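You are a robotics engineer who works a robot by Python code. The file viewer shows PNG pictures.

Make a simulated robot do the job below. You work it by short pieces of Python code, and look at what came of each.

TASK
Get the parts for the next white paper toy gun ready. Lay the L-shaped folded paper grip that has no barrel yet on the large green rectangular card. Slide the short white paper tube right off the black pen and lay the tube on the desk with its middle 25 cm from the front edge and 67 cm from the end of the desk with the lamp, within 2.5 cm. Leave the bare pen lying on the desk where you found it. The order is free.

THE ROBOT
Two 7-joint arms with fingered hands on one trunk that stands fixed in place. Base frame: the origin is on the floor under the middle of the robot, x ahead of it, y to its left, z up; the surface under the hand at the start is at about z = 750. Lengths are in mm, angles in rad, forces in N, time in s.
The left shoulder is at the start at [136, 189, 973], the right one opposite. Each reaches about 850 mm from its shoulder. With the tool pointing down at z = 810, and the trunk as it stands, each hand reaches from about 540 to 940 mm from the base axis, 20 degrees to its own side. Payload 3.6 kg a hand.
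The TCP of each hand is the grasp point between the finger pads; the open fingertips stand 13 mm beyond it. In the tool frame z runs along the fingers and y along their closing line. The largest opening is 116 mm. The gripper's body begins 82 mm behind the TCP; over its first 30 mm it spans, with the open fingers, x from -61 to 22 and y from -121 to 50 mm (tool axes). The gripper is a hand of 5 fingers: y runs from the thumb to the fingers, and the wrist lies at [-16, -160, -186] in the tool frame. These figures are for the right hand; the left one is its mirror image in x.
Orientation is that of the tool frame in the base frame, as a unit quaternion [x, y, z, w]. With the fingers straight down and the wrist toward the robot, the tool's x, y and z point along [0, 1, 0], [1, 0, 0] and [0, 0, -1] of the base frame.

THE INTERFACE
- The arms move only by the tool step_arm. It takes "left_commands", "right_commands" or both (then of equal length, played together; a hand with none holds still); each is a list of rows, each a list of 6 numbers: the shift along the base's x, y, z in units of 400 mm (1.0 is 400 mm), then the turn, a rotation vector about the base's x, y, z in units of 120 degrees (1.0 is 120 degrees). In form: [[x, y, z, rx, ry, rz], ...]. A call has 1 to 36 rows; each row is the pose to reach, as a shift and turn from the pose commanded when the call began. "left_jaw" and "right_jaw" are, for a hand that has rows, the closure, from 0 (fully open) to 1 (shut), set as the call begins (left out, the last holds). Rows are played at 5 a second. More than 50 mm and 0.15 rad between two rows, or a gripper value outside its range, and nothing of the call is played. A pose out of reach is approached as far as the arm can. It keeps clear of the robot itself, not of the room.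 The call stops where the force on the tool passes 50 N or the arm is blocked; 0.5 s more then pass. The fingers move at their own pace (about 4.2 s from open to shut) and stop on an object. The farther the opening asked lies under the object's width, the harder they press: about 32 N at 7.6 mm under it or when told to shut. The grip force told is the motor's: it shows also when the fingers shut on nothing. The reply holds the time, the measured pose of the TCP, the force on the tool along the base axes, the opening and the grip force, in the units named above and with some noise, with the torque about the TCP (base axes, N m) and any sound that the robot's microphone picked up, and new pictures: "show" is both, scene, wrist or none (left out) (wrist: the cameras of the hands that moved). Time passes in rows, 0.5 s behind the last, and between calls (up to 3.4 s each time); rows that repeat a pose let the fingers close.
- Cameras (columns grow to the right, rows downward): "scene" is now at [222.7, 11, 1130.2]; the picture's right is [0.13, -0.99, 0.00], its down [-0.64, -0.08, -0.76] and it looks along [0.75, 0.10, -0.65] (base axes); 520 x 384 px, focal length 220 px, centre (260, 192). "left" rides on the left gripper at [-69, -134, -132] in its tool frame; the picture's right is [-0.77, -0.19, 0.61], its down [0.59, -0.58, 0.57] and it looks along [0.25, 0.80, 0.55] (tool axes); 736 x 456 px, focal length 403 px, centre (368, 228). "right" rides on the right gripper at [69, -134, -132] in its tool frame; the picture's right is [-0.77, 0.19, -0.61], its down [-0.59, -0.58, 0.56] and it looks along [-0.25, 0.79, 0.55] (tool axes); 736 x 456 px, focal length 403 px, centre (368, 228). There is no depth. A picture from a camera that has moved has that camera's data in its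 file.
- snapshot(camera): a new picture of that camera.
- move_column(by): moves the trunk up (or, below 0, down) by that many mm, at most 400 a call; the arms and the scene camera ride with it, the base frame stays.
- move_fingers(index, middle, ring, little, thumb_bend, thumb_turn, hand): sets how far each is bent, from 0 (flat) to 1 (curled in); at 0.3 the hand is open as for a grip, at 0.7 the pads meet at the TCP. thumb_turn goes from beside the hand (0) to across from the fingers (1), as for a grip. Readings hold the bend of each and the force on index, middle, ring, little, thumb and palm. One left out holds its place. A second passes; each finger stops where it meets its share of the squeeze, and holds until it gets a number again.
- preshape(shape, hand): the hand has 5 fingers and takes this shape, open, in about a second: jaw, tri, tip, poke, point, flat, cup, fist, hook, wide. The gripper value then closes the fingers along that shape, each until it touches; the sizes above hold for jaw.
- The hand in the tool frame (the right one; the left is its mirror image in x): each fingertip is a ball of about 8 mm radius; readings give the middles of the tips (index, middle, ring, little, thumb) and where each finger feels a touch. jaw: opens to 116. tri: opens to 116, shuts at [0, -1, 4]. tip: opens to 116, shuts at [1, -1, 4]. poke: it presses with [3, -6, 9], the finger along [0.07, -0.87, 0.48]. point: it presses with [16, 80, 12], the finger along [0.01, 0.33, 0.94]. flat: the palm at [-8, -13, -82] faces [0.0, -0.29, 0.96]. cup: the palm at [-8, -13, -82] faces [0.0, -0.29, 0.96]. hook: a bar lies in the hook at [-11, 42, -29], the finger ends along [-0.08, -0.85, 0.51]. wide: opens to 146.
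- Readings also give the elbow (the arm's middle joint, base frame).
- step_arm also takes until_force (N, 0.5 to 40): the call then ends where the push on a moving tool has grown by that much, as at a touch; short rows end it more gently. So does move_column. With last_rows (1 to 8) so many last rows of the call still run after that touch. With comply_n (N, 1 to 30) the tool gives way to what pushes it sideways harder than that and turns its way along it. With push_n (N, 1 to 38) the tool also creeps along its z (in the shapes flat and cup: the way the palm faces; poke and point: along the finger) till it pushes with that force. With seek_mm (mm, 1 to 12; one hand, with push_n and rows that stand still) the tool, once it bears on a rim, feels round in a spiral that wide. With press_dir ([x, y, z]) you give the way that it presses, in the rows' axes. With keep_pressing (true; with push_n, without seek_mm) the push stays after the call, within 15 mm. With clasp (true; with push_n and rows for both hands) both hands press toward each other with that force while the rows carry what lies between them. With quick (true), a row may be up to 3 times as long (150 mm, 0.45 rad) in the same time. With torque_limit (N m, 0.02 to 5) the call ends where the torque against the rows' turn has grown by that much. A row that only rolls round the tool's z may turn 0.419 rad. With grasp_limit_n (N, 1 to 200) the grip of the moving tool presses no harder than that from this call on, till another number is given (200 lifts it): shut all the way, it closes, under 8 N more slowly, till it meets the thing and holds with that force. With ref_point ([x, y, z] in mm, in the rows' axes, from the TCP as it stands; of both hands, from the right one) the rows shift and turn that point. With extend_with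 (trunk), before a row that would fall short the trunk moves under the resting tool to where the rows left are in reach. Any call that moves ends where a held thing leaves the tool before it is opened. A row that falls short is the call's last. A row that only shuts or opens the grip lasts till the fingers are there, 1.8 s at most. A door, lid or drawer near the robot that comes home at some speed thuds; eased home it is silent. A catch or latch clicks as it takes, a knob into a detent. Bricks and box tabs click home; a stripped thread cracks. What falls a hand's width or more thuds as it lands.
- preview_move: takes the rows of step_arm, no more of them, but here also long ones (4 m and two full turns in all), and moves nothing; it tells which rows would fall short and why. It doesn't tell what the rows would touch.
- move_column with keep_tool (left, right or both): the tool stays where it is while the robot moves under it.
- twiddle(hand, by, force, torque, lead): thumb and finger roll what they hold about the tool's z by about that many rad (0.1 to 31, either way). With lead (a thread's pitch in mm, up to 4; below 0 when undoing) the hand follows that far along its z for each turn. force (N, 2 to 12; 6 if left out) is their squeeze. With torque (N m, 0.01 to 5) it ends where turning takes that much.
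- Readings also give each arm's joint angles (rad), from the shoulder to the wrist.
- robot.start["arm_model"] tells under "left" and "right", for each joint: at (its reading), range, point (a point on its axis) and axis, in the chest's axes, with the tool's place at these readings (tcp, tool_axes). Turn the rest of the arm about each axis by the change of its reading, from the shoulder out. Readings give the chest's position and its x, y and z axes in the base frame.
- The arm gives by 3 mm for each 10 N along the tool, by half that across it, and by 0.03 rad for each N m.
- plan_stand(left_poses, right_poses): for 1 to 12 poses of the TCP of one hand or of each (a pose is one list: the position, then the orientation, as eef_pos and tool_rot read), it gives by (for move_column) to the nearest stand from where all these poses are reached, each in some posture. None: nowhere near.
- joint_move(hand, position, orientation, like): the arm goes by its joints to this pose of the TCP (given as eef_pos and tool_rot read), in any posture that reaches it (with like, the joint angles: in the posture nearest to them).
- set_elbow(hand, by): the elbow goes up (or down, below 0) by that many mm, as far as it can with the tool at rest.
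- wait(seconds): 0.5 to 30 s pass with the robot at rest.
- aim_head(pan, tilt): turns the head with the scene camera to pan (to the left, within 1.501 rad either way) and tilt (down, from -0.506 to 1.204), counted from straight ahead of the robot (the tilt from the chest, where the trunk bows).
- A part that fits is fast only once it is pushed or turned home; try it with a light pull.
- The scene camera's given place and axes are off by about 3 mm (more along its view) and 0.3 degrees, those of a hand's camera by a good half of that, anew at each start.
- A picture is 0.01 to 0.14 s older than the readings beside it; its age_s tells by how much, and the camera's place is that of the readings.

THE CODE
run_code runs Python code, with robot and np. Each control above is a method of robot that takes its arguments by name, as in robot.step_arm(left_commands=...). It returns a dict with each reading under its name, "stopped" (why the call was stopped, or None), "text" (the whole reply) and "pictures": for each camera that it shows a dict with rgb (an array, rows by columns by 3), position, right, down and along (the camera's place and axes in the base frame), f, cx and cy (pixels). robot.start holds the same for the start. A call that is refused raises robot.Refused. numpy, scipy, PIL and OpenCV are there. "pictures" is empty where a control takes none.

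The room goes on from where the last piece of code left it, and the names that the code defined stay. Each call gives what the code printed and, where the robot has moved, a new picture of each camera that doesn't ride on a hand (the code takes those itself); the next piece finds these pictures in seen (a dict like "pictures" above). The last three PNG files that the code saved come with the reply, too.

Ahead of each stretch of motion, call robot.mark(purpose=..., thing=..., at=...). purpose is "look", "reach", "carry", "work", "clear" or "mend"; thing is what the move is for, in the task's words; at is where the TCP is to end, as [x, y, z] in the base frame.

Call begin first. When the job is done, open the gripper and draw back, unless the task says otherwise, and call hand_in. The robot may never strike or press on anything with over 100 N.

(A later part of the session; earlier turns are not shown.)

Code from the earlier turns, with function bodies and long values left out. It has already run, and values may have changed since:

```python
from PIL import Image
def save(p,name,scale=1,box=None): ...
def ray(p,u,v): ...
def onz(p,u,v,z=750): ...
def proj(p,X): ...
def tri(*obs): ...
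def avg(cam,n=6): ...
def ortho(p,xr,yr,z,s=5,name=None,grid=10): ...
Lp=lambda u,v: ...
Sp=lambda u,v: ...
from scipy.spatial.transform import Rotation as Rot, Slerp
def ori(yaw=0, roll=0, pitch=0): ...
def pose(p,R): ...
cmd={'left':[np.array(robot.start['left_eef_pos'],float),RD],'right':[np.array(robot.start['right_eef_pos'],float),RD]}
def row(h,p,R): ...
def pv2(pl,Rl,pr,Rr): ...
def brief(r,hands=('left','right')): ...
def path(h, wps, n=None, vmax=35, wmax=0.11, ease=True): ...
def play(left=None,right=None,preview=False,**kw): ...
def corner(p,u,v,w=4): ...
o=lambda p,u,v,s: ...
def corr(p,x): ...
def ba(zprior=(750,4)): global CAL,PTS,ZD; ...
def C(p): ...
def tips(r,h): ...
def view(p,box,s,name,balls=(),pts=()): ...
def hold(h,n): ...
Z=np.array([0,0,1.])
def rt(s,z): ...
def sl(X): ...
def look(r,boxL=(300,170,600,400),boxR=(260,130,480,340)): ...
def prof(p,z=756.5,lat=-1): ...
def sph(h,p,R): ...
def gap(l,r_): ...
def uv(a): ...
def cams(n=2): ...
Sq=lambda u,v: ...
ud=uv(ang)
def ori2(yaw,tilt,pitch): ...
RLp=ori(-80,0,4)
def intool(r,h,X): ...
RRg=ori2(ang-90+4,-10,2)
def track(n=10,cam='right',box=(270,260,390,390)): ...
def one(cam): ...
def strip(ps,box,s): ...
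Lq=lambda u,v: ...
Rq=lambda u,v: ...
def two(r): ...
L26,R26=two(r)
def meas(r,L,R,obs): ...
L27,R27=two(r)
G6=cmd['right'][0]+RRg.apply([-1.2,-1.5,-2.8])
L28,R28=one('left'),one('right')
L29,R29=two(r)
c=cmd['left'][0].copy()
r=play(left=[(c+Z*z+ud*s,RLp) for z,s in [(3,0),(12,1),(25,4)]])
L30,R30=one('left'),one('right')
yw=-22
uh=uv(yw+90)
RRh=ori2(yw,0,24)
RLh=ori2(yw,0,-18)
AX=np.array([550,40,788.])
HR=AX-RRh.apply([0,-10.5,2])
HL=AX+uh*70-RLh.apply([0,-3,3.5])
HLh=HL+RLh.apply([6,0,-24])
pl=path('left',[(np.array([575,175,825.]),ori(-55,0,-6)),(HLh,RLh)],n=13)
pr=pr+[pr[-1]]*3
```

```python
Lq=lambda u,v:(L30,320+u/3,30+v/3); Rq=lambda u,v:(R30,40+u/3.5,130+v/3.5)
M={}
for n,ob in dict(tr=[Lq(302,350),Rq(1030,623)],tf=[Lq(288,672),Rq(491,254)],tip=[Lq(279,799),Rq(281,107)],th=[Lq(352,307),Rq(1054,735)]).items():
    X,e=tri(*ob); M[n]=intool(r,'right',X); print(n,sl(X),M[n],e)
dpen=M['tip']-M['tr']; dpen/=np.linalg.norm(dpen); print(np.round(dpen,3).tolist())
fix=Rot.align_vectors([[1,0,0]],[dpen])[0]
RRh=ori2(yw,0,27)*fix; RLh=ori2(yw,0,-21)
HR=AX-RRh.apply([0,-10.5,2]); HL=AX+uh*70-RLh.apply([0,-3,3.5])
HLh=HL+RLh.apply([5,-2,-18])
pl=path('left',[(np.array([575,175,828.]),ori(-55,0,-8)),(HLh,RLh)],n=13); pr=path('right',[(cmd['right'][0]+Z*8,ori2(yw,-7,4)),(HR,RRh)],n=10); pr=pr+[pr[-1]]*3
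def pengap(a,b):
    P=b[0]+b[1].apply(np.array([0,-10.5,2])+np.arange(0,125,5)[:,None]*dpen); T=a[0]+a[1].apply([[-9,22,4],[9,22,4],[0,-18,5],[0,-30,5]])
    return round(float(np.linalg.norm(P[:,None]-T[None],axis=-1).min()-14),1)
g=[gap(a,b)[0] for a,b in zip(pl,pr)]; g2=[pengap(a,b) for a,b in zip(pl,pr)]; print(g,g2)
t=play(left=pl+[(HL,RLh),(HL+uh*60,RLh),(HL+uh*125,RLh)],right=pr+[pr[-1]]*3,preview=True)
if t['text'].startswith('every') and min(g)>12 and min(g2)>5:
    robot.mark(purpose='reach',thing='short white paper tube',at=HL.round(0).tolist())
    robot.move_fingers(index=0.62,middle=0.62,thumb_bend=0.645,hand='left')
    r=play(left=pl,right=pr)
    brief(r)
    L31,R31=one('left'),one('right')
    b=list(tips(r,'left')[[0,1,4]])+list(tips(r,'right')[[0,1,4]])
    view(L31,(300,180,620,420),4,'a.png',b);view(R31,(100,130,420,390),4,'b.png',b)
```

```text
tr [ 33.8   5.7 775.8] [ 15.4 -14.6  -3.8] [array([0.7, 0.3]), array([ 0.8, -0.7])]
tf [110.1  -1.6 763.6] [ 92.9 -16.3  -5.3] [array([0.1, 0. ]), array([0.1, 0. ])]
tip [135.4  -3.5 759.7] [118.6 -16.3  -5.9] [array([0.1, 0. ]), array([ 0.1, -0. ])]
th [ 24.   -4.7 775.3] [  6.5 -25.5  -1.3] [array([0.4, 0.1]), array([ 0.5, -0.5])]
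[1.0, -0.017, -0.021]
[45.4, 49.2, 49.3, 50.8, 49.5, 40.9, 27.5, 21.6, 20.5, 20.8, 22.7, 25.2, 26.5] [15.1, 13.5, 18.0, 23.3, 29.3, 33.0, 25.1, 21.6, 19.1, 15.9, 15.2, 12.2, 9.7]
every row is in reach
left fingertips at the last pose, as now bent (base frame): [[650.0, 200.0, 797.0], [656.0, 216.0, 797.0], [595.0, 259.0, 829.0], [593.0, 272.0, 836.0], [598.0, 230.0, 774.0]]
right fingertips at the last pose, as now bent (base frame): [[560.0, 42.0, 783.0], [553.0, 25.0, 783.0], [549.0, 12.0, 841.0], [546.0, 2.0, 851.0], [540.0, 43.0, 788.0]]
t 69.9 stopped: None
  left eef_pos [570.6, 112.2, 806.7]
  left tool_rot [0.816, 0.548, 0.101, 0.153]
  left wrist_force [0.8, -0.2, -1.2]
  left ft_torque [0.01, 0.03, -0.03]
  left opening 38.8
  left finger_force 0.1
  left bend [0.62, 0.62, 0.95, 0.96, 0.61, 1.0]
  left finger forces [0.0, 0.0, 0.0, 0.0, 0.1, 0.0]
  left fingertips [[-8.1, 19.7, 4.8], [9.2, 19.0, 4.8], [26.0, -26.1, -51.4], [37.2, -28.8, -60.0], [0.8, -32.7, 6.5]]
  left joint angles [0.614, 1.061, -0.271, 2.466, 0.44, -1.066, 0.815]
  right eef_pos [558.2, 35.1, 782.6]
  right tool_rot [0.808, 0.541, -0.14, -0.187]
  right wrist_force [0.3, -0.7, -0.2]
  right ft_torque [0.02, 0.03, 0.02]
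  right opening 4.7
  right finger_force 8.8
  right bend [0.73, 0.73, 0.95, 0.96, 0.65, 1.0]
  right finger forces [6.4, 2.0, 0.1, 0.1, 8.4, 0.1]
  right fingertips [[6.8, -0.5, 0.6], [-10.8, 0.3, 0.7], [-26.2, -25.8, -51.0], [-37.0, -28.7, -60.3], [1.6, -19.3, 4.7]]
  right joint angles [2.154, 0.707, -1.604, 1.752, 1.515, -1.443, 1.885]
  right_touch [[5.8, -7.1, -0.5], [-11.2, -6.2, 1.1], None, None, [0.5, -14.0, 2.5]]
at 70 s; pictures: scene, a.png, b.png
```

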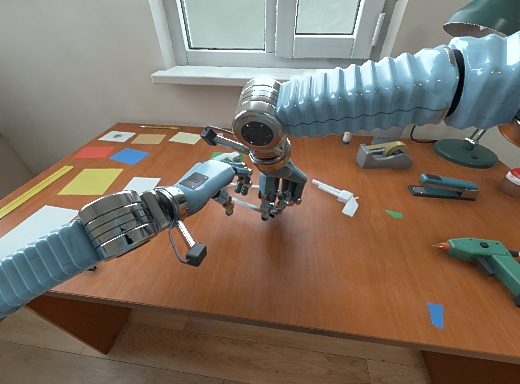

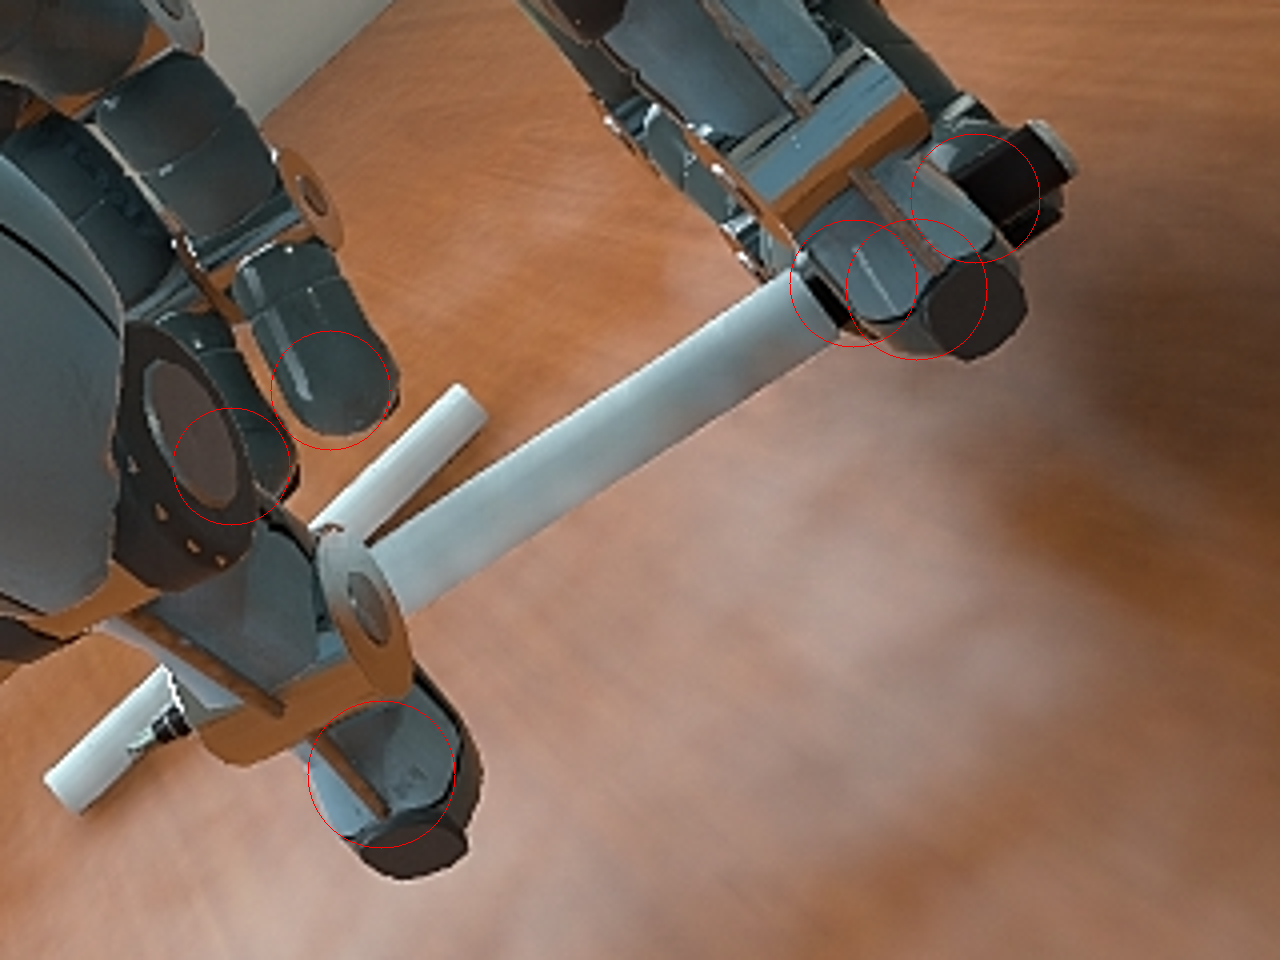

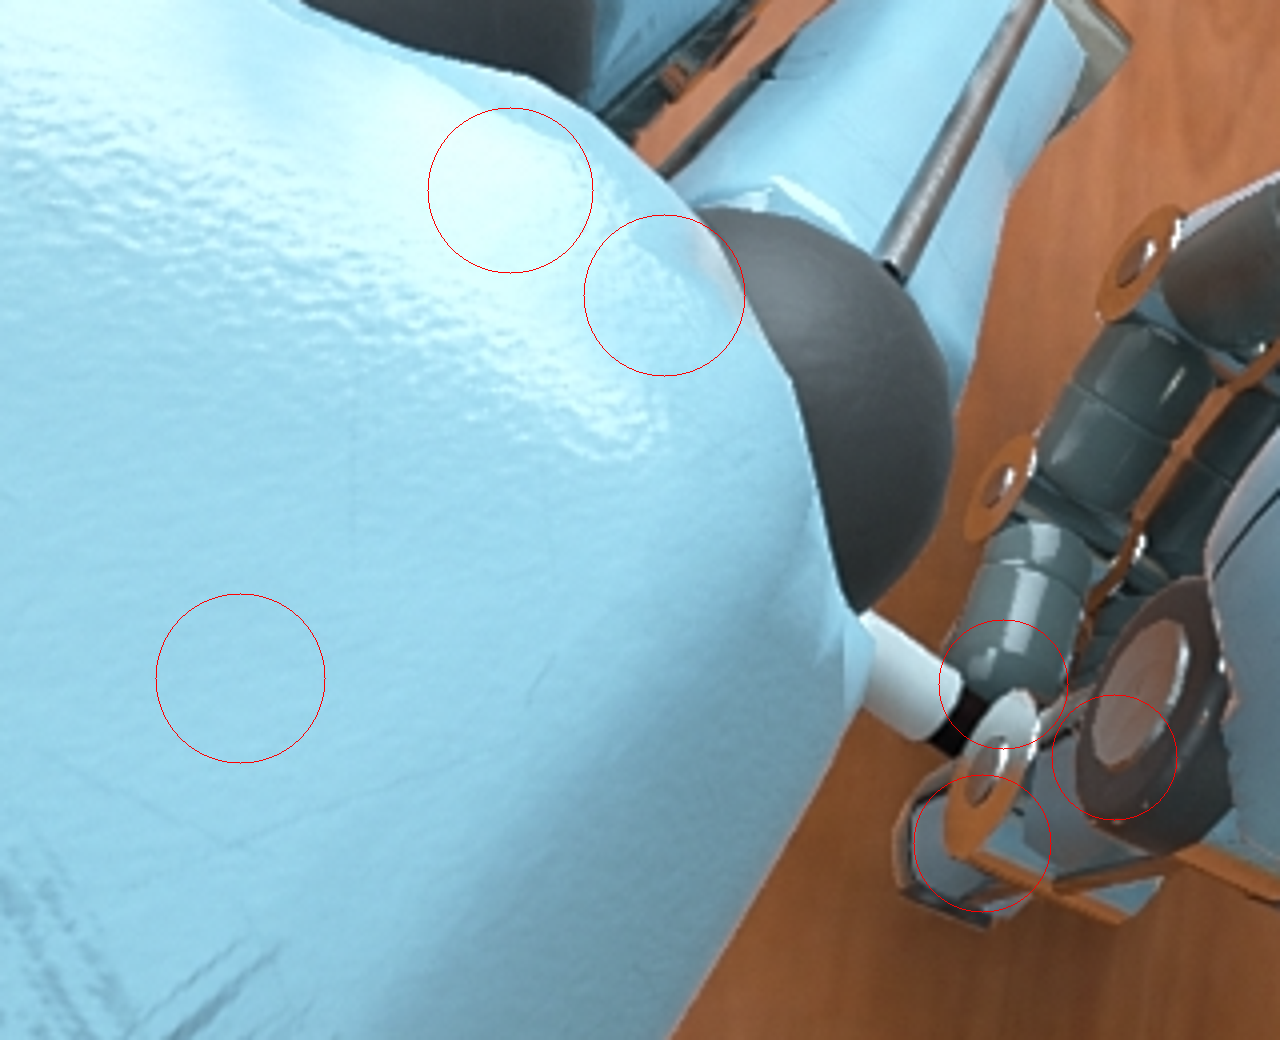

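```python
def penw(r,x): return np.array(r['right_eef_pos'])+Rot.from_quat(r['right_tool_rot']).apply(np.array([0,-10.5,1.8])+x*dpen)
for x in (-15.5,12.5,70,122.5):
    X=penw(r,x); print(x,intool(r,'left',X),(proj(L31,X)-[300,180])*4)
dw=(penw(r,100)-penw(r,0))/100
o1,d1=ray(L31,300+1055/4,180+147/4);o2,d2=ray(L31,300+130/4,180+752/4)
ab,res,*_=np.linalg.lstsq(np.c_[-d1,d2],dw*138,rcond=None)
A_,B_=o1+ab[0]*d1,o2+ab[1]*d2
print(intool(r,'left',A_),intool(r,'left',B_),intool(r,'left',A_+(B_-A_)*85.5/138),res)
print('cmd-meas',RLh.inv().apply(cmd['left'][0]-r['left_eef_pos']))
S31=avg('scene',3);S31['cam']='scene';S31=C(S31)
view(S31,(205,165,305,235),12,'a.png',b,[penw(r,x) for x in (-15.5,12.5,40,70,94.5,122.5)])
```

```text
-15.5 [-91.4  -0.5  22.6] [1026.5  181. ]
12.5 [-63.5  -0.7  22.4] [818. 320.]
70 [-6.  -1.  21.9] [432.3 577.1]
122.5 [46.5 -1.4 21.4] [122.5 783.7]
[-95.9  -0.7  20.2] [42.1 -0.5 18. ] [-10.4  -0.6  18.9] [2.3]
cmd-meas [ 0.3  1.7 -1.2]
at 70 s; pictures: a.png
```

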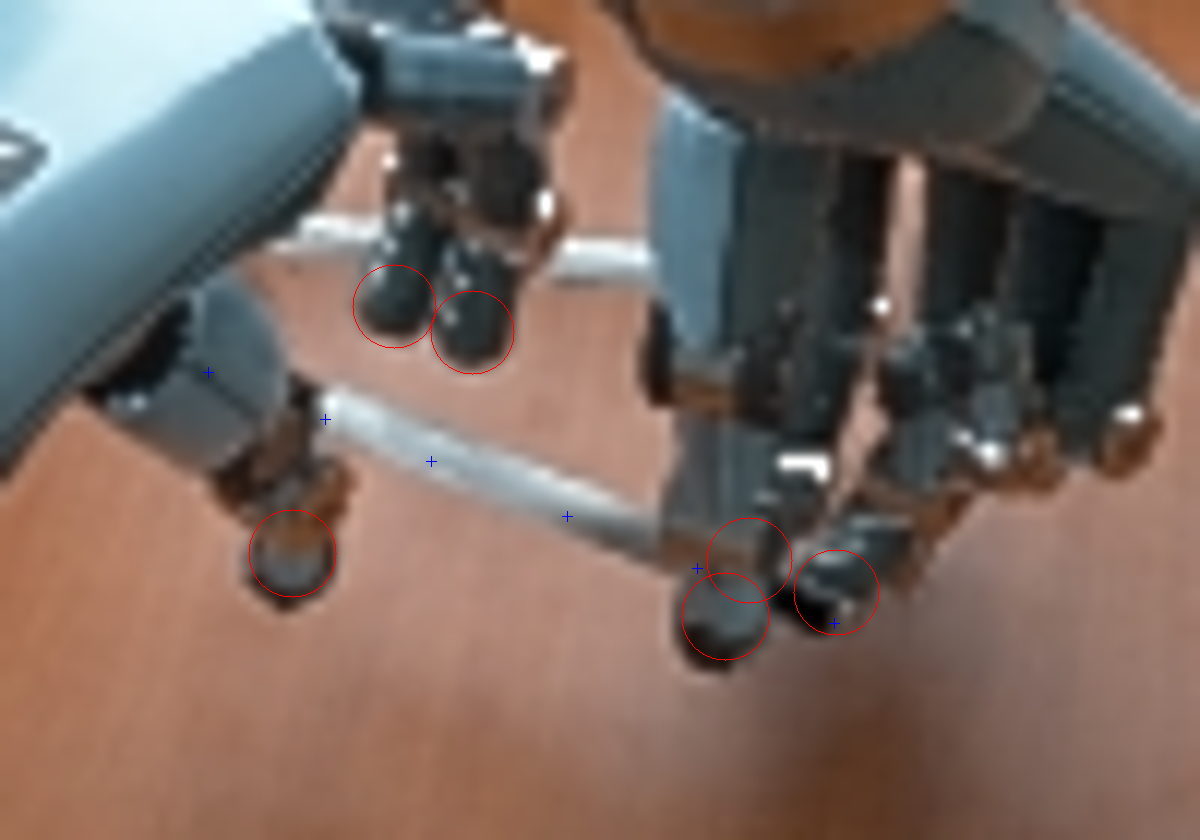

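```python
HL=cmd['left'][0]+RLh.apply([-9,8.3,17.2]); print(gap((HL,RLh),tuple(cmd['right'])))
r=play(left=path('left',[(HL,RLh)],n=4),grasp_limit_n=9)
brief(r,['left'])
L32=one('left')
for x in (-15.5,12.5,67,122.5): print(x,intool(r,'left',penw(r,x)))
def toolpt(r,h,p): return np.array(r[h+'_eef_pos'])+Rot.from_quat(r[h+'_tool_rot']).apply(p)
b=list(tips(r,'left')[[0,1,4]])+list(tips(r,'right')[[0,1,4]])
view(L32,(280,180,600,420),4,'a.png',b,[toolpt(r,'left',[x,-9,3.3]) for x in (-50,-30,-15,30,45)])
S32=avg('scene',3);S32['cam']='scene';S32=C(S32)
view(S32,(205,165,305,235),12,'b.png',b,[toolpt(r,'left',[x,-9,3.3]) for x in (-50,-30,-15,0,30,45)])
```

```text
(22.5, (11, 16))
t 71.1 stopped: None
  left eef_pos [581.1, 97.4, 793.3]
  left tool_rot [0.816, 0.548, 0.102, 0.152]
  left wrist_force [0.3, -0.3, 0.7]
  left ft_torque [0.01, -0.01, 0.04]
  left opening 39.4
  left finger_force 0.0
  left bend [0.62, 0.62, 0.95, 0.96, 0.69, 1.0]
  left finger forces [0.1, 0.0, 0.0, 0.0, 0.0, 0.0]
  left fingertips [[-8.1, 19.7, 4.8], [9.2, 19.0, 4.8], [26.0, -26.1, -51.4], [37.2, -28.8, -60.0], [0.3, -34.1, 7.7]]
  left joint angles [0.649, 0.997, -0.34, 2.426, 0.377, -1.075, 0.801]
  right_touch [[6.1, -6.1, 0.1], [-11.8, -5.8, 1.7], None, None, [1.4, -14.2, 1.0]]
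-15.5 [-81.9  -9.8   4.3]
12.5 [-53.9 -10.    4.2]
67 [  0.6 -10.4   3.9]
122.5 [ 56.1 -10.8   3.6]
at 71 s; pictures: scene, a.png, b.png
```

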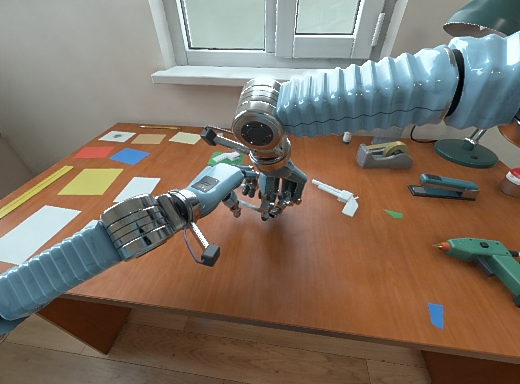

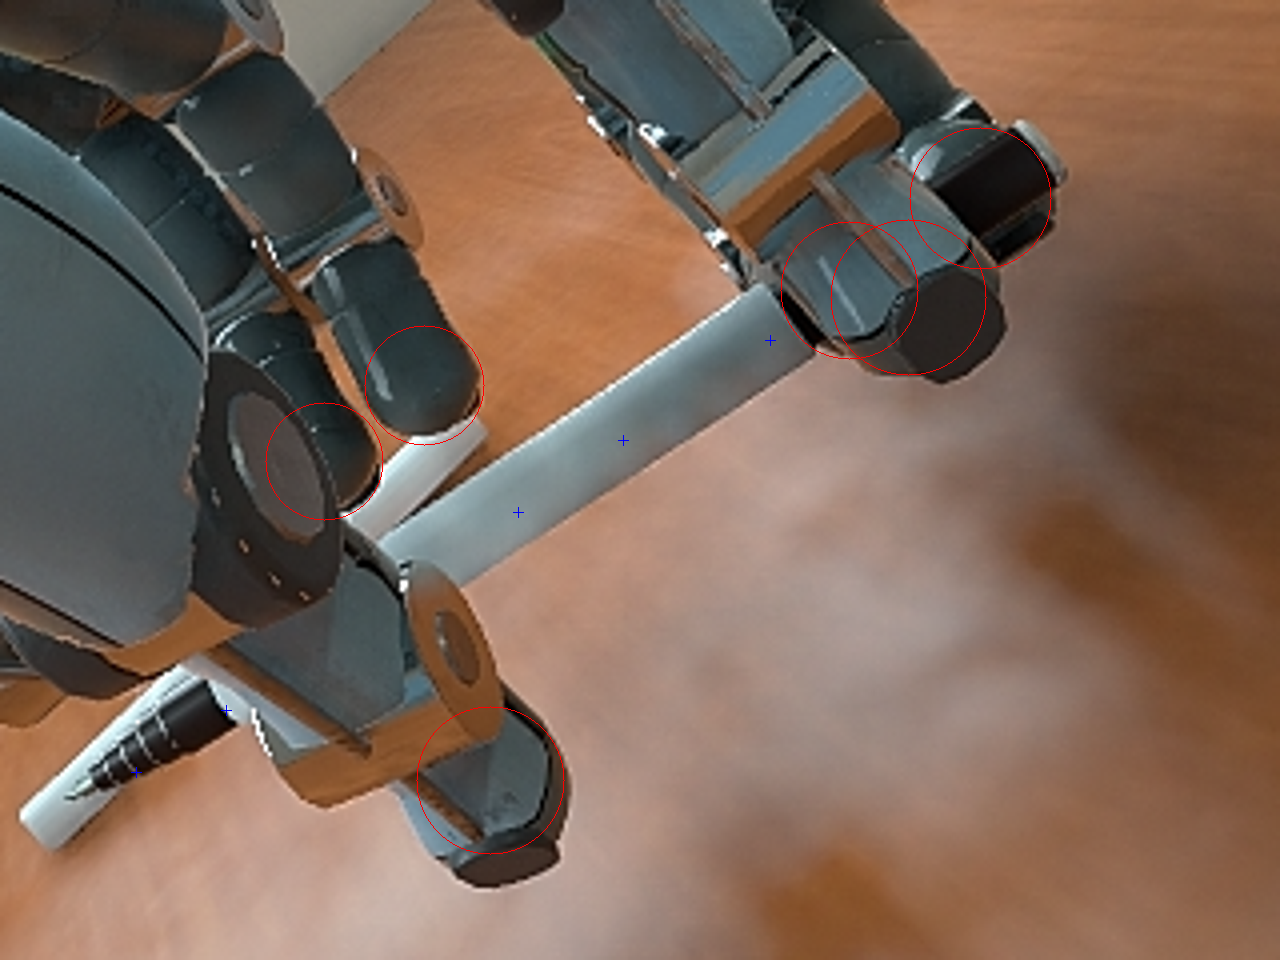

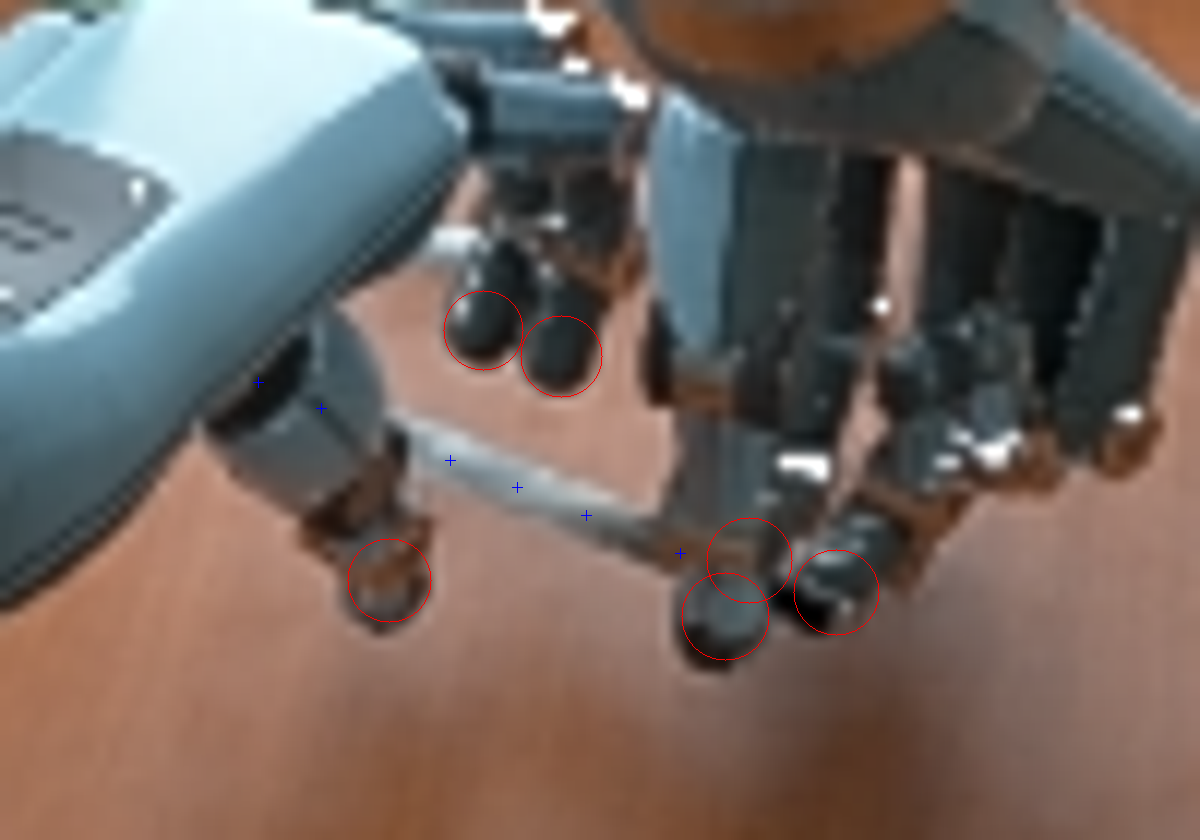

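```python
r=robot.move_fingers(index=0.70,middle=0.70,thumb_bend=0.635,hand='left')
brief(r)
L33=one('left')
b=list(tips(r,'left')[[0,1,4]])+list(tips(r,'right')[[0,1,4]])
view(L33,(280,180,600,420),4,'a.png',b,[toolpt(r,'left',[x,-9,3.3]) for x in (-50,-30,-15,30,45)])
```

```text
t 72.4 stopped: None
  left eef_pos [581.6, 97.5, 792.8]
  left tool_rot [0.816, 0.548, 0.101, 0.152]
  left wrist_force [-0.3, -0.1, -0.2]
  left ft_torque [-0.02, -0.01, -0.03]
  left opening 15.4
  left finger_force 0.0
  left bend [0.7, 0.69, 0.95, 0.96, 0.64, 1.0]
  left finger forces [0.0, 0.0, 0.0, 0.1, 0.1, 0.0]
  left fingertips [[-7.5, 8.0, 5.2], [9.1, 8.8, 4.6], [26.0, -26.1, -51.4], [37.2, -28.8, -60.0], [-1.4, -21.9, 6.4]]
  left joint angles [0.648, 0.997, -0.34, 2.424, 0.377, -1.072, 0.801]
  right eef_pos [558.2, 35.0, 782.5]
  right tool_rot [0.808, 0.541, -0.14, -0.187]
  right wrist_force [-0.3, -0.2, 0.1]
  right ft_torque [-0.02, 0.0, 0.01]
  right opening 4.7
  right finger_force 8.4
  right bend [0.73, 0.73, 0.95, 0.96, 0.65, 1.0]
  right finger forces [6.4, 1.9, 0.0, 0.0, 8.5, 0.1]
  right fingertips [[6.8, -0.5, 0.6], [-10.8, 0.3, 0.7], [-26.2, -25.8, -51.0], [-37.0, -28.7, -60.3], [1.6, -19.3, 4.7]]
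  right joint angles [2.154, 0.707, -1.604, 1.752, 1.515, -1.443, 1.885]
  right_touch [[6.1, -7.3, -0.6], [-11.1, -6.2, 1.0], None, None, [1.1, -13.9, 1.8]]
at 72 s; pictures: scene, a.png
```

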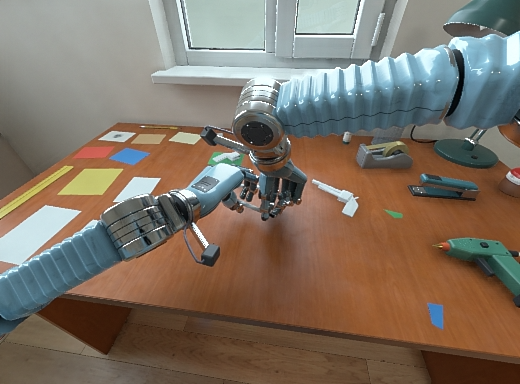

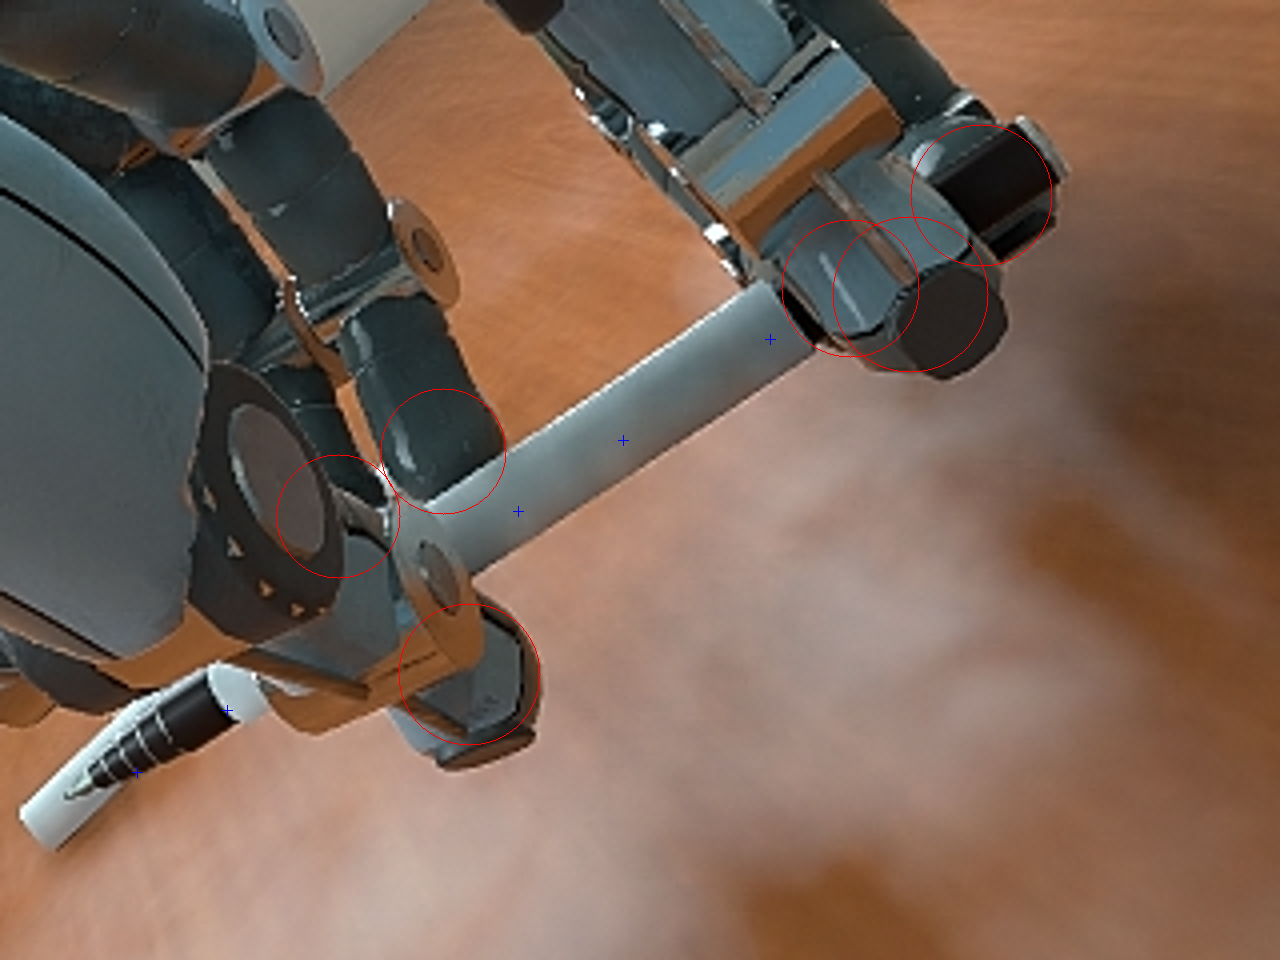

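```python
r=robot.move_fingers(index=0.77,middle=0.77,thumb_bend=0.66,hand='left')
brief(r)
L34=one('left')
b=list(tips(r,'left')[[0,1,4]])+list(tips(r,'right')[[0,1,4]])
view(L34,(280,180,600,420),4,'a.png',b,[toolpt(r,'left',[x,-9,3.3]) for x in (-50,-30,-15,30,45)])
```

```text
t 73.4 stopped: None
  left eef_pos [581.6, 97.5, 792.9]
  left tool_rot [0.816, 0.548, 0.102, 0.152]
  left wrist_force [0.1, 0.0, 0.1]
  left ft_torque [0.0, -0.03, 0.0]
  left opening 10.4
  left finger_force 1.0
  left bend [0.72, 0.72, 0.95, 0.96, 0.61, 1.0]
  left finger forces [1.0, 0.3, 0.0, 0.1, 1.1, 0.0]
  left fingertips [[-8.4, 0.8, 2.4], [10.1, 1.7, 1.0], [26.0, -26.1, -51.4], [37.2, -28.8, -60.0], [-0.8, -23.7, 5.8]]
  left joint angles [0.648, 0.997, -0.34, 2.424, 0.377, -1.072, 0.801]
  right eef_pos [558.1, 35.0, 782.5]
  right tool_rot [0.808, 0.541, -0.14, -0.187]
  right wrist_force [-0.1, 0.1, 0.0]
  right ft_torque [-0.05, -0.02, 0.01]
  right opening 4.6
  right finger_force 8.6
  right bend [0.73, 0.73, 0.95, 0.96, 0.65, 1.0]
  right finger forces [6.0, 2.3, 0.0, 0.0, 8.7, 0.1]
  right fingertips [[6.8, -0.5, 0.6], [-10.8, 0.3, 0.7], [-26.2, -25.8, -51.0], [-37.0, -28.7, -60.3], [1.6, -19.3, 4.7]]
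  right joint angles [2.154, 0.707, -1.604, 1.752, 1.515, -1.442, 1.885]
  left_touch [[-8.1, -5.4, 2.3], [10.2, -4.8, 2.0], None, None, [-2.0, -14.6, 1.0]]
  right_touch [[5.7, -6.6, 0.0], [-11.4, -6.5, 1.7], None, None, [2.3, -14.8, 1.8]]
at 73 s; pictures: scene, a.png
```

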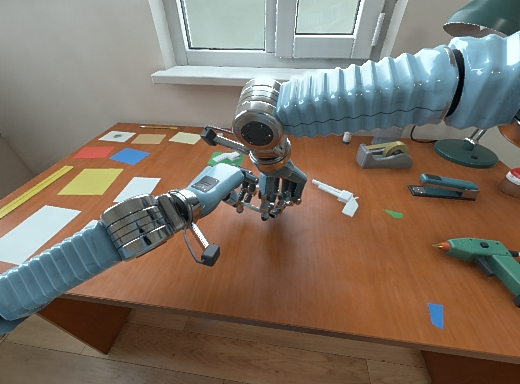

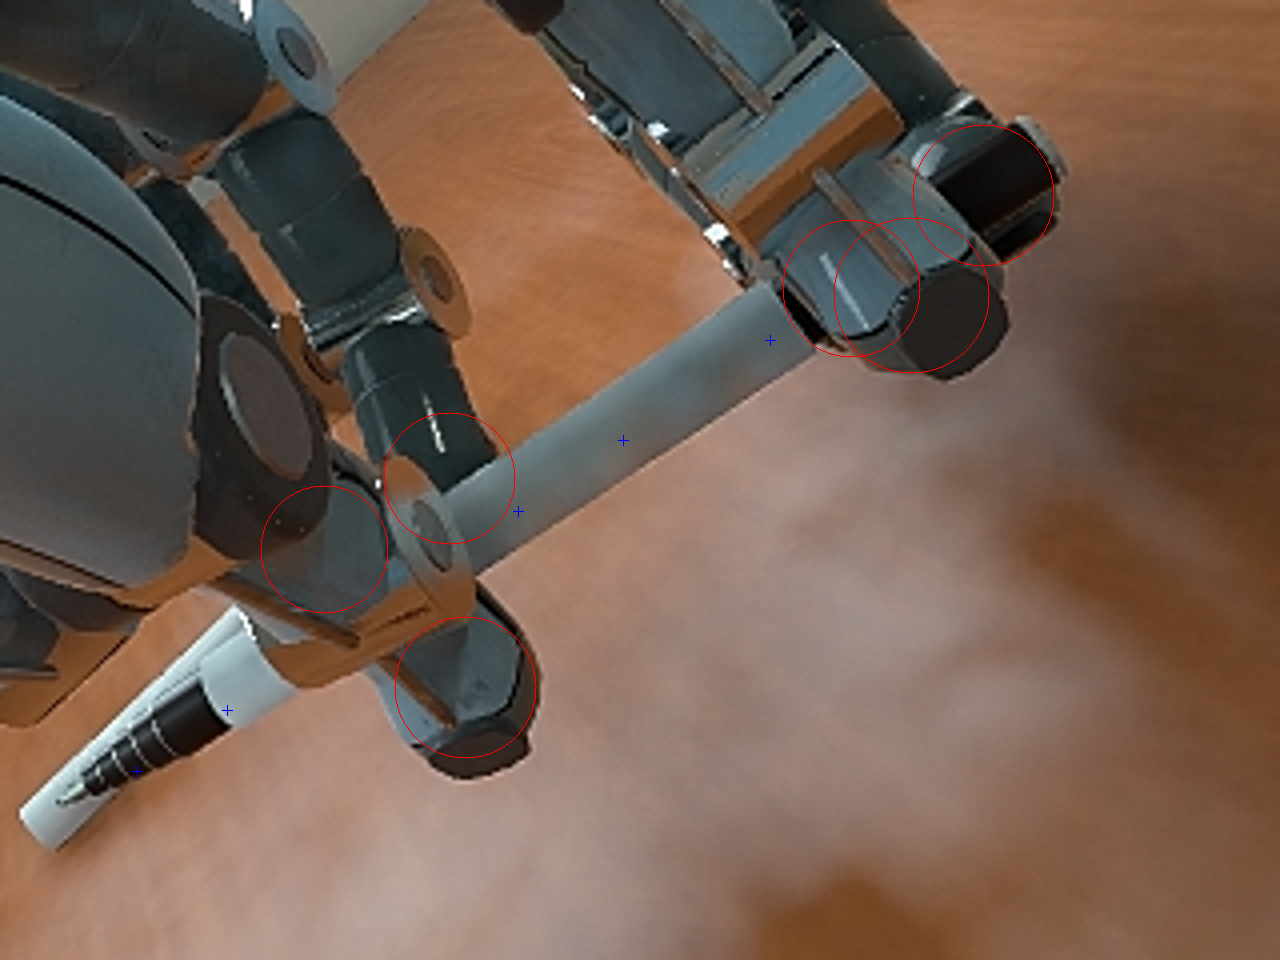

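```python
def short(r):
    print('t',r['clock'],r['stopped'])
    for h in ('left','right'):
        print(' ',h,r[h+'_eef_pos'],'F',r[h+'_wrist_force'],r.get(h+'_mean force'),'bend',r[h+'_bend'],'ff',r[h+'_finger forces'],'\n     tips',[r[h+'_fingertips'][i] for i in (0,1,4)],'touch',r.get(h+'_touch'))
def lv(r,name='a.png',box=(280,180,600,420),s=4):
    L=one('left'); view(L,box,s,name,list(tips(r,'left')[[0,1,4]]),[toolpt(r,'left',[x,-9,3.3]) for x in (-50,-30,-15,30,45)]); return L
r=robot.wait(seconds=0.8); short(r)
L35=lv(r)
```

```text
t 74.2 None
  left [581.6, 97.4, 792.9] F [-0.1, -0.2, -0.4] [0.49, 0.11, -0.15] bend [0.72, 0.73, 0.95, 0.96, 0.7, 1.0] ff [0.1, 0.8, 0.0, 0.1, 0.8, 0.0] 
     tips [[-8.4, 0.8, 2.4], [9.8, 0.0, -0.3], [-1.1, -23.7, 6.9]] touch [None, [9.8, -8.1, 0.8], None, None, [-1.0, -16.1, 0.1]]
  right [558.2, 35.1, 782.5] F [0.8, -0.7, -0.5] [-0.34, -0.06, 0.15] bend [0.74, 0.73, 0.95, 0.96, 0.65, 1.0] ff [5.7, 2.5, 0.0, 0.0, 8.8, 0.1] 
     tips [[6.8, -0.5, 0.6], [-10.8, 0.3, 0.7], [1.6, -19.3, 4.7]] touch [[6.4, -7.3, -0.1], [-10.6, -5.8, 1.4], None, None, [1.8, -13.4, 2.0]]
at 74 s; pictures: scene, a.png
```

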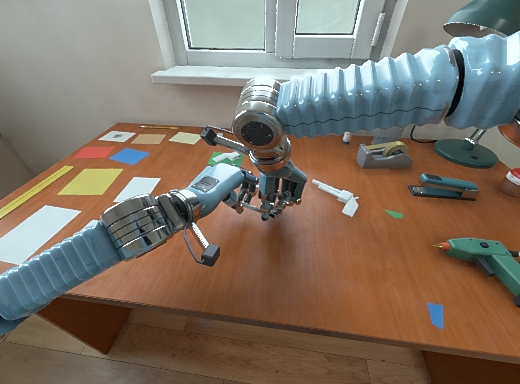

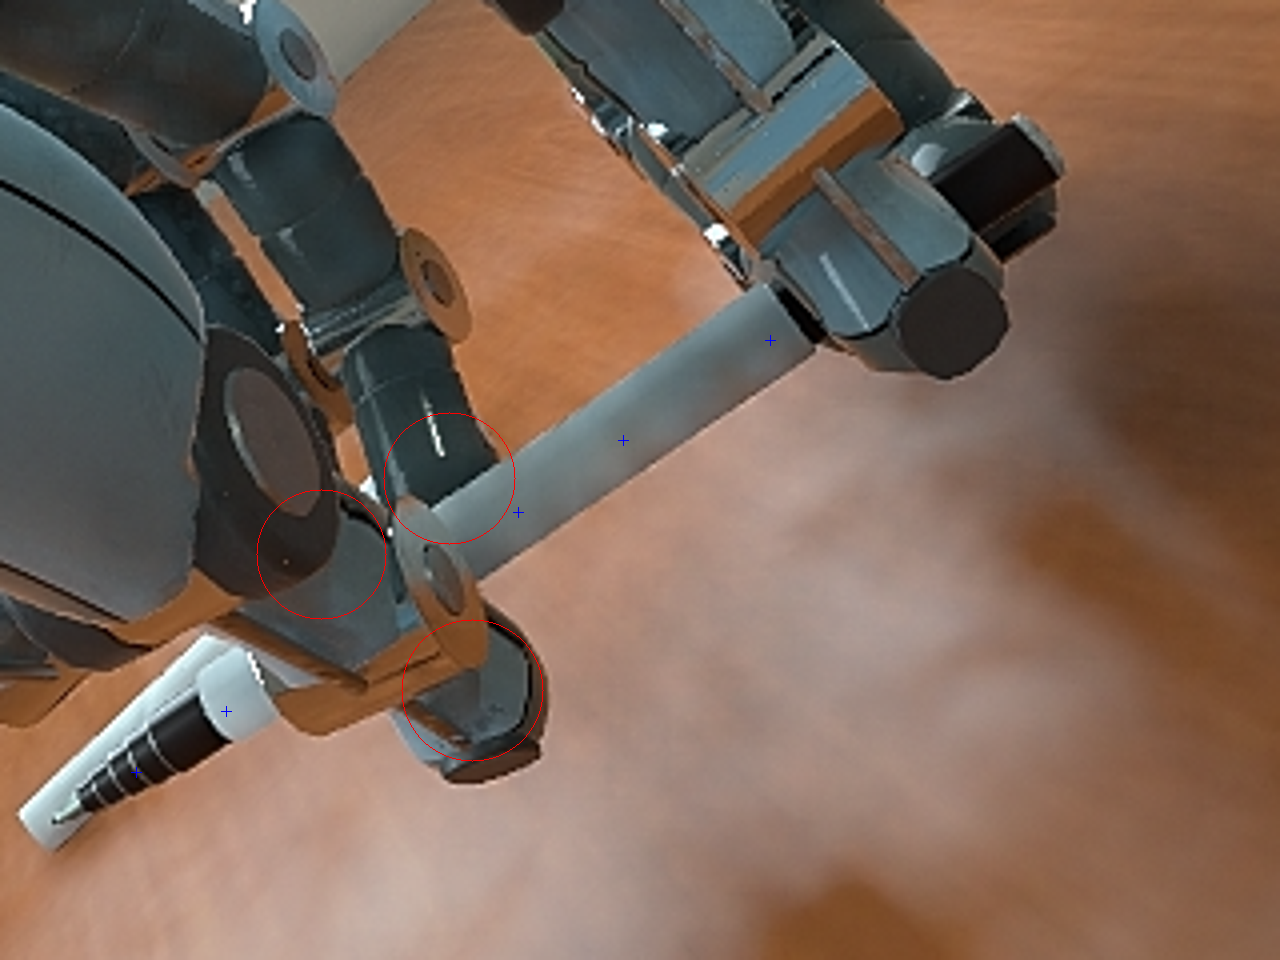

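```python
r=robot.move_fingers(thumb_bend=0.69,hand='left'); short(r)
L36=lv(r)
```

```text
t 75.1 None
  left [581.6, 97.5, 792.9] F [0.5, 0.4, 0.5] [0.46, 0.2, 0.0] bend [0.72, 0.73, 0.95, 0.96, 0.62, 1.0] ff [0.1, 0.0, 0.0, 0.1, 0.0, 0.0] 
     tips [[-8.4, 0.8, 2.4], [9.8, 0.0, -0.3], [-0.6, -27.6, 7.6]] touch None
  right [558.2, 35.0, 782.5] F [0.6, 0.3, 0.0] [-0.16, 0.34, -0.31] bend [0.74, 0.73, 0.95, 0.96, 0.65, 1.0] ff [6.2, 1.9, 0.1, 0.1, 8.4, 0.0] 
     tips [[6.8, -0.5, 0.6], [-10.8, 0.3, 0.7], [1.6, -19.3, 4.7]] touch [[6.0, -7.2, 0.9], [-11.1, -5.4, -0.2], None, None, [2.2, -13.7, 1.6]]
at 75 s; pictures: scene, a.png
```

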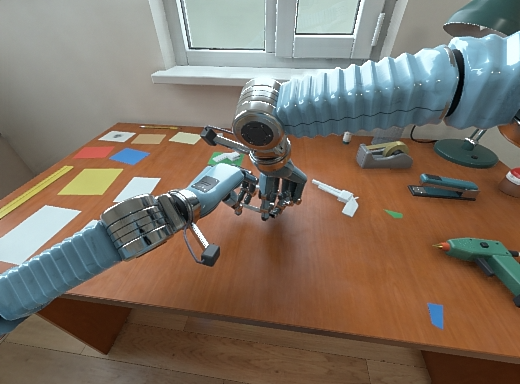

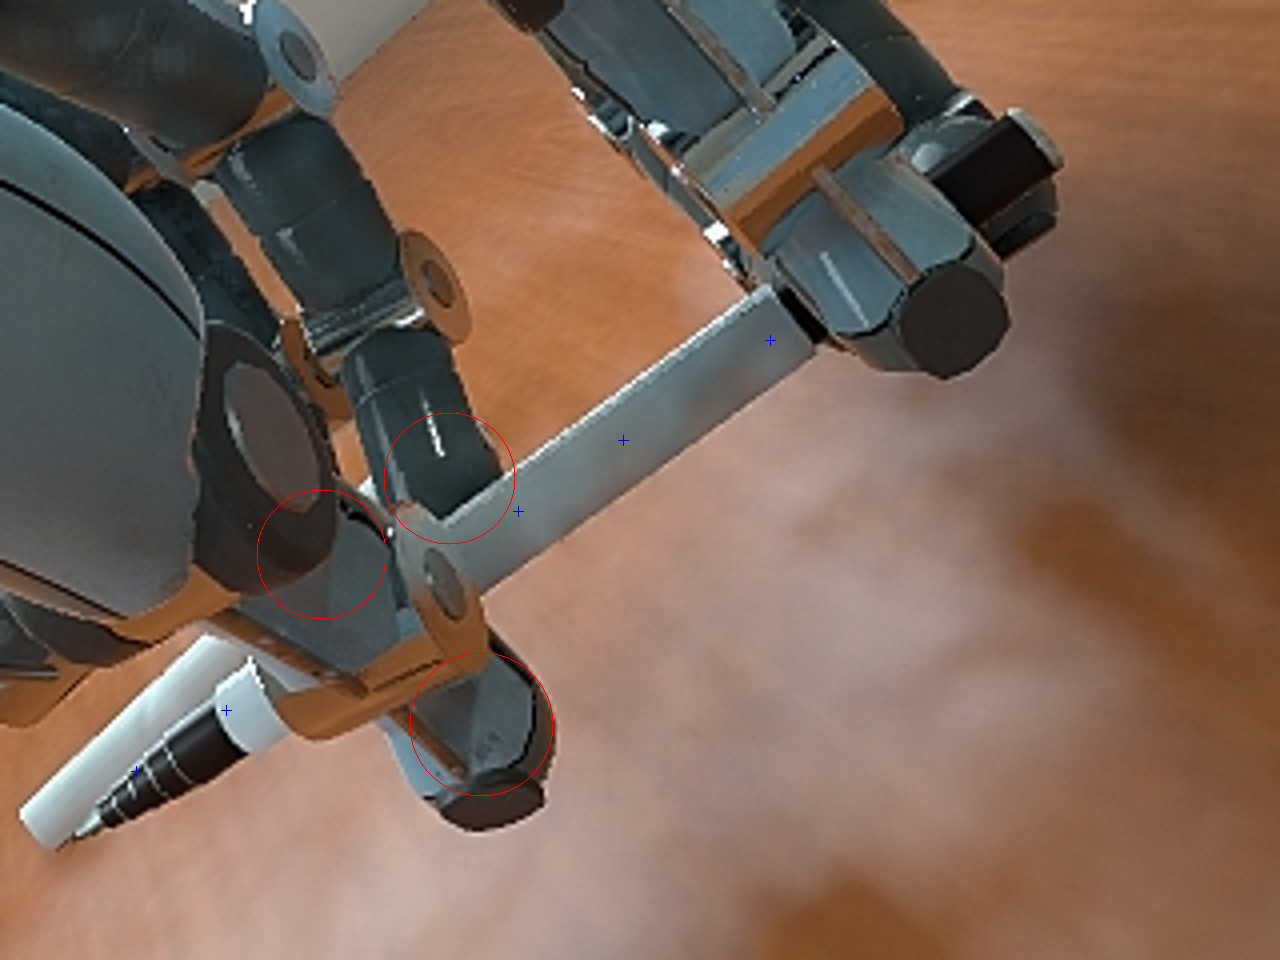

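```python
dl_=np.array([1,-0.033,0.018]);dl_/=np.linalg.norm(dl_)
Xc=cmd['left'][0]+RLh.apply([0,-11.9,3.45]); uw=RLh.apply(dl_)
RLh=RLh*Rot.align_vectors([dl_],[[1,0,0]])[0]
HL=Xc-RLh.apply([0,-2.7,3.7])
robot.mark(purpose='mend',thing='short white paper tube',at=HL.round(0).tolist())
c0=cmd['left'][0].copy()
r=play(left=hold('left',2)+path('left',[(HL,RLh)],n=4),left_jaw=0.76,grasp_limit_n=7); short(r); print(r['left_shape'],r['left_fingertips'])
def lv(r,name='a.png',box=(280,180,600,420),s=4):
    L=one('left'); view(L,box,s,name,list(tips(r,'left')[[0,1,4]]),[toolpt(r,'left',[x,-2.7,3.7]) for x in (-50,-30,-15,30,45)]); return L
L37=lv(r)
```

```text
t 77.4 None
  left [572.7, 100.9, 790.8] F [-0.9, 0.5, -0.1] None bend [0.6, 0.61, 0.95, 0.96, 0.59, 1.0] ff [0.0, 0.0, 0.0, 0.0, 0.0, 0.1] 
     tips [[-9.7, 21.5, 4.5], [8.7, 20.9, 5.1], [0.2, -22.0, 3.5]] touch None
  right [558.3, 35.0, 782.5] F [-0.5, 0.1, 0.0] None bend [0.74, 0.73, 0.95, 0.96, 0.65, 1.0] ff [6.6, 1.7, 0.1, 0.0, 8.5, 0.1] 
     tips [[6.8, -0.5, 0.6], [-10.8, 0.3, 0.7], [1.6, -19.3, 4.7]] touch [[5.5, -7.0, 0.1], [-10.9, -6.5, -0.6], None, None, [1.2, -13.7, 2.2]]
tri [[-9.7, 21.5, 4.5], [8.7, 20.9, 5.1], [26.0, -26.1, -51.4], [37.2, -28.8, -60.0], [0.2, -22.0, 3.5]]
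at 77 s; pictures: scene, a.png
```

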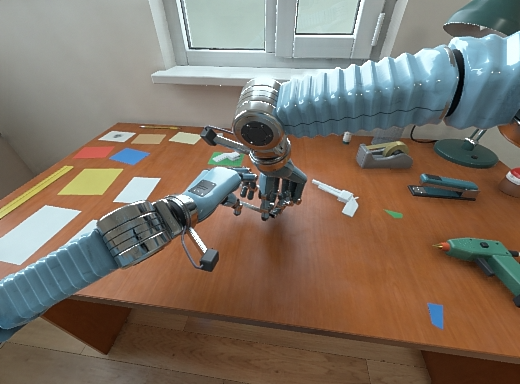

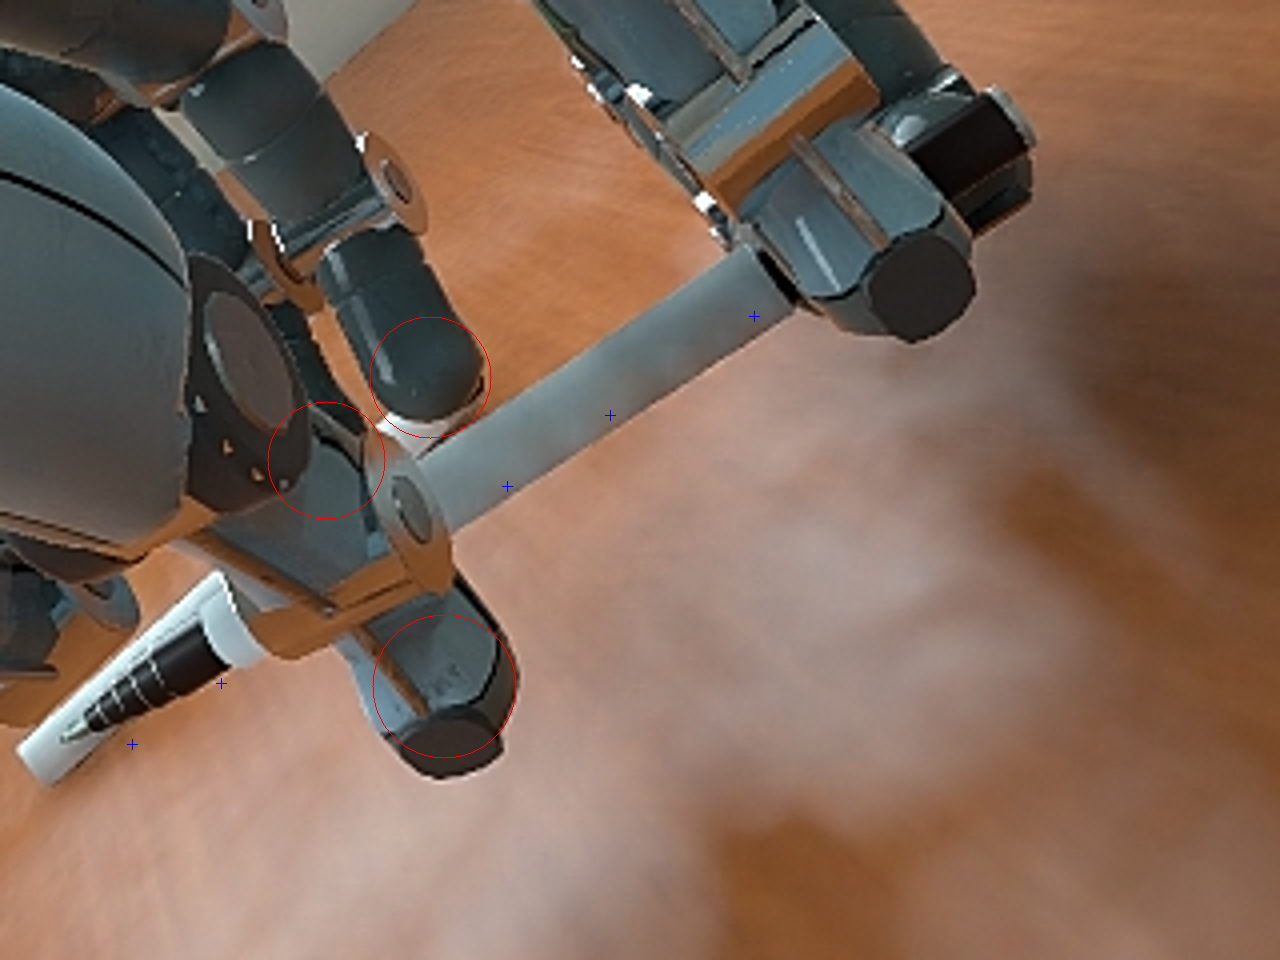

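```python
Rm=Rot.from_quat(r['left_tool_rot']).inv()
LT=dict(L37);LT['position']=Rm.apply(L37['position']-r['left_eef_pos'])
for k in ('right','down','along'): LT[k]=Rm.apply(L37[k])
print(LT['position'])
Image.fromarray(np.vstack([strip([L34,L37],(515,195,560,235),14),strip([L34,L37],(285,350,330,390),14)])).save('a.png')
def fitpen(a,b_,dw):
    o1,d1=ray(LT,*a);o2,d2=ray(LT,*b_)
    ab,res,*_=np.linalg.lstsq(np.c_[-d1,d2],dw*138,rcond=None)
    A_,B_=o1+ab[0]*d1,o2+ab[1]*d2
    return A_,B_,A_+(B_-A_)*(0-A_[0])/(B_[0]-A_[0])
f4=lambda u,v:(280+u/4,180+v/4)
print(fitpen(f4(1043,145),f4(58,805),np.array([1,0,0.])))
print(fitpen(f4(1012,116),f4(61,742),np.array([1,0.011,0.011])))
for x in (-15.5,67): print(x,intool(r,'left',penw(r,x)))
```

```text
[ -67.9 -130.4 -132.3]
(array([-84.6,  -9.8,  -0.7]), array([53.3, -8.9, -1.5]), array([ 0. , -9.3, -1.2]))
(array([-84.5,  -3.1,   0.4]), array([53.4,  0.8, -0.4]), array([ 0. , -0.7, -0.1]))
-15.5 [-81.8  -3.    6.5]
67 [ 0.7 -1.   5. ]
at 77 s; pictures: a.png
```

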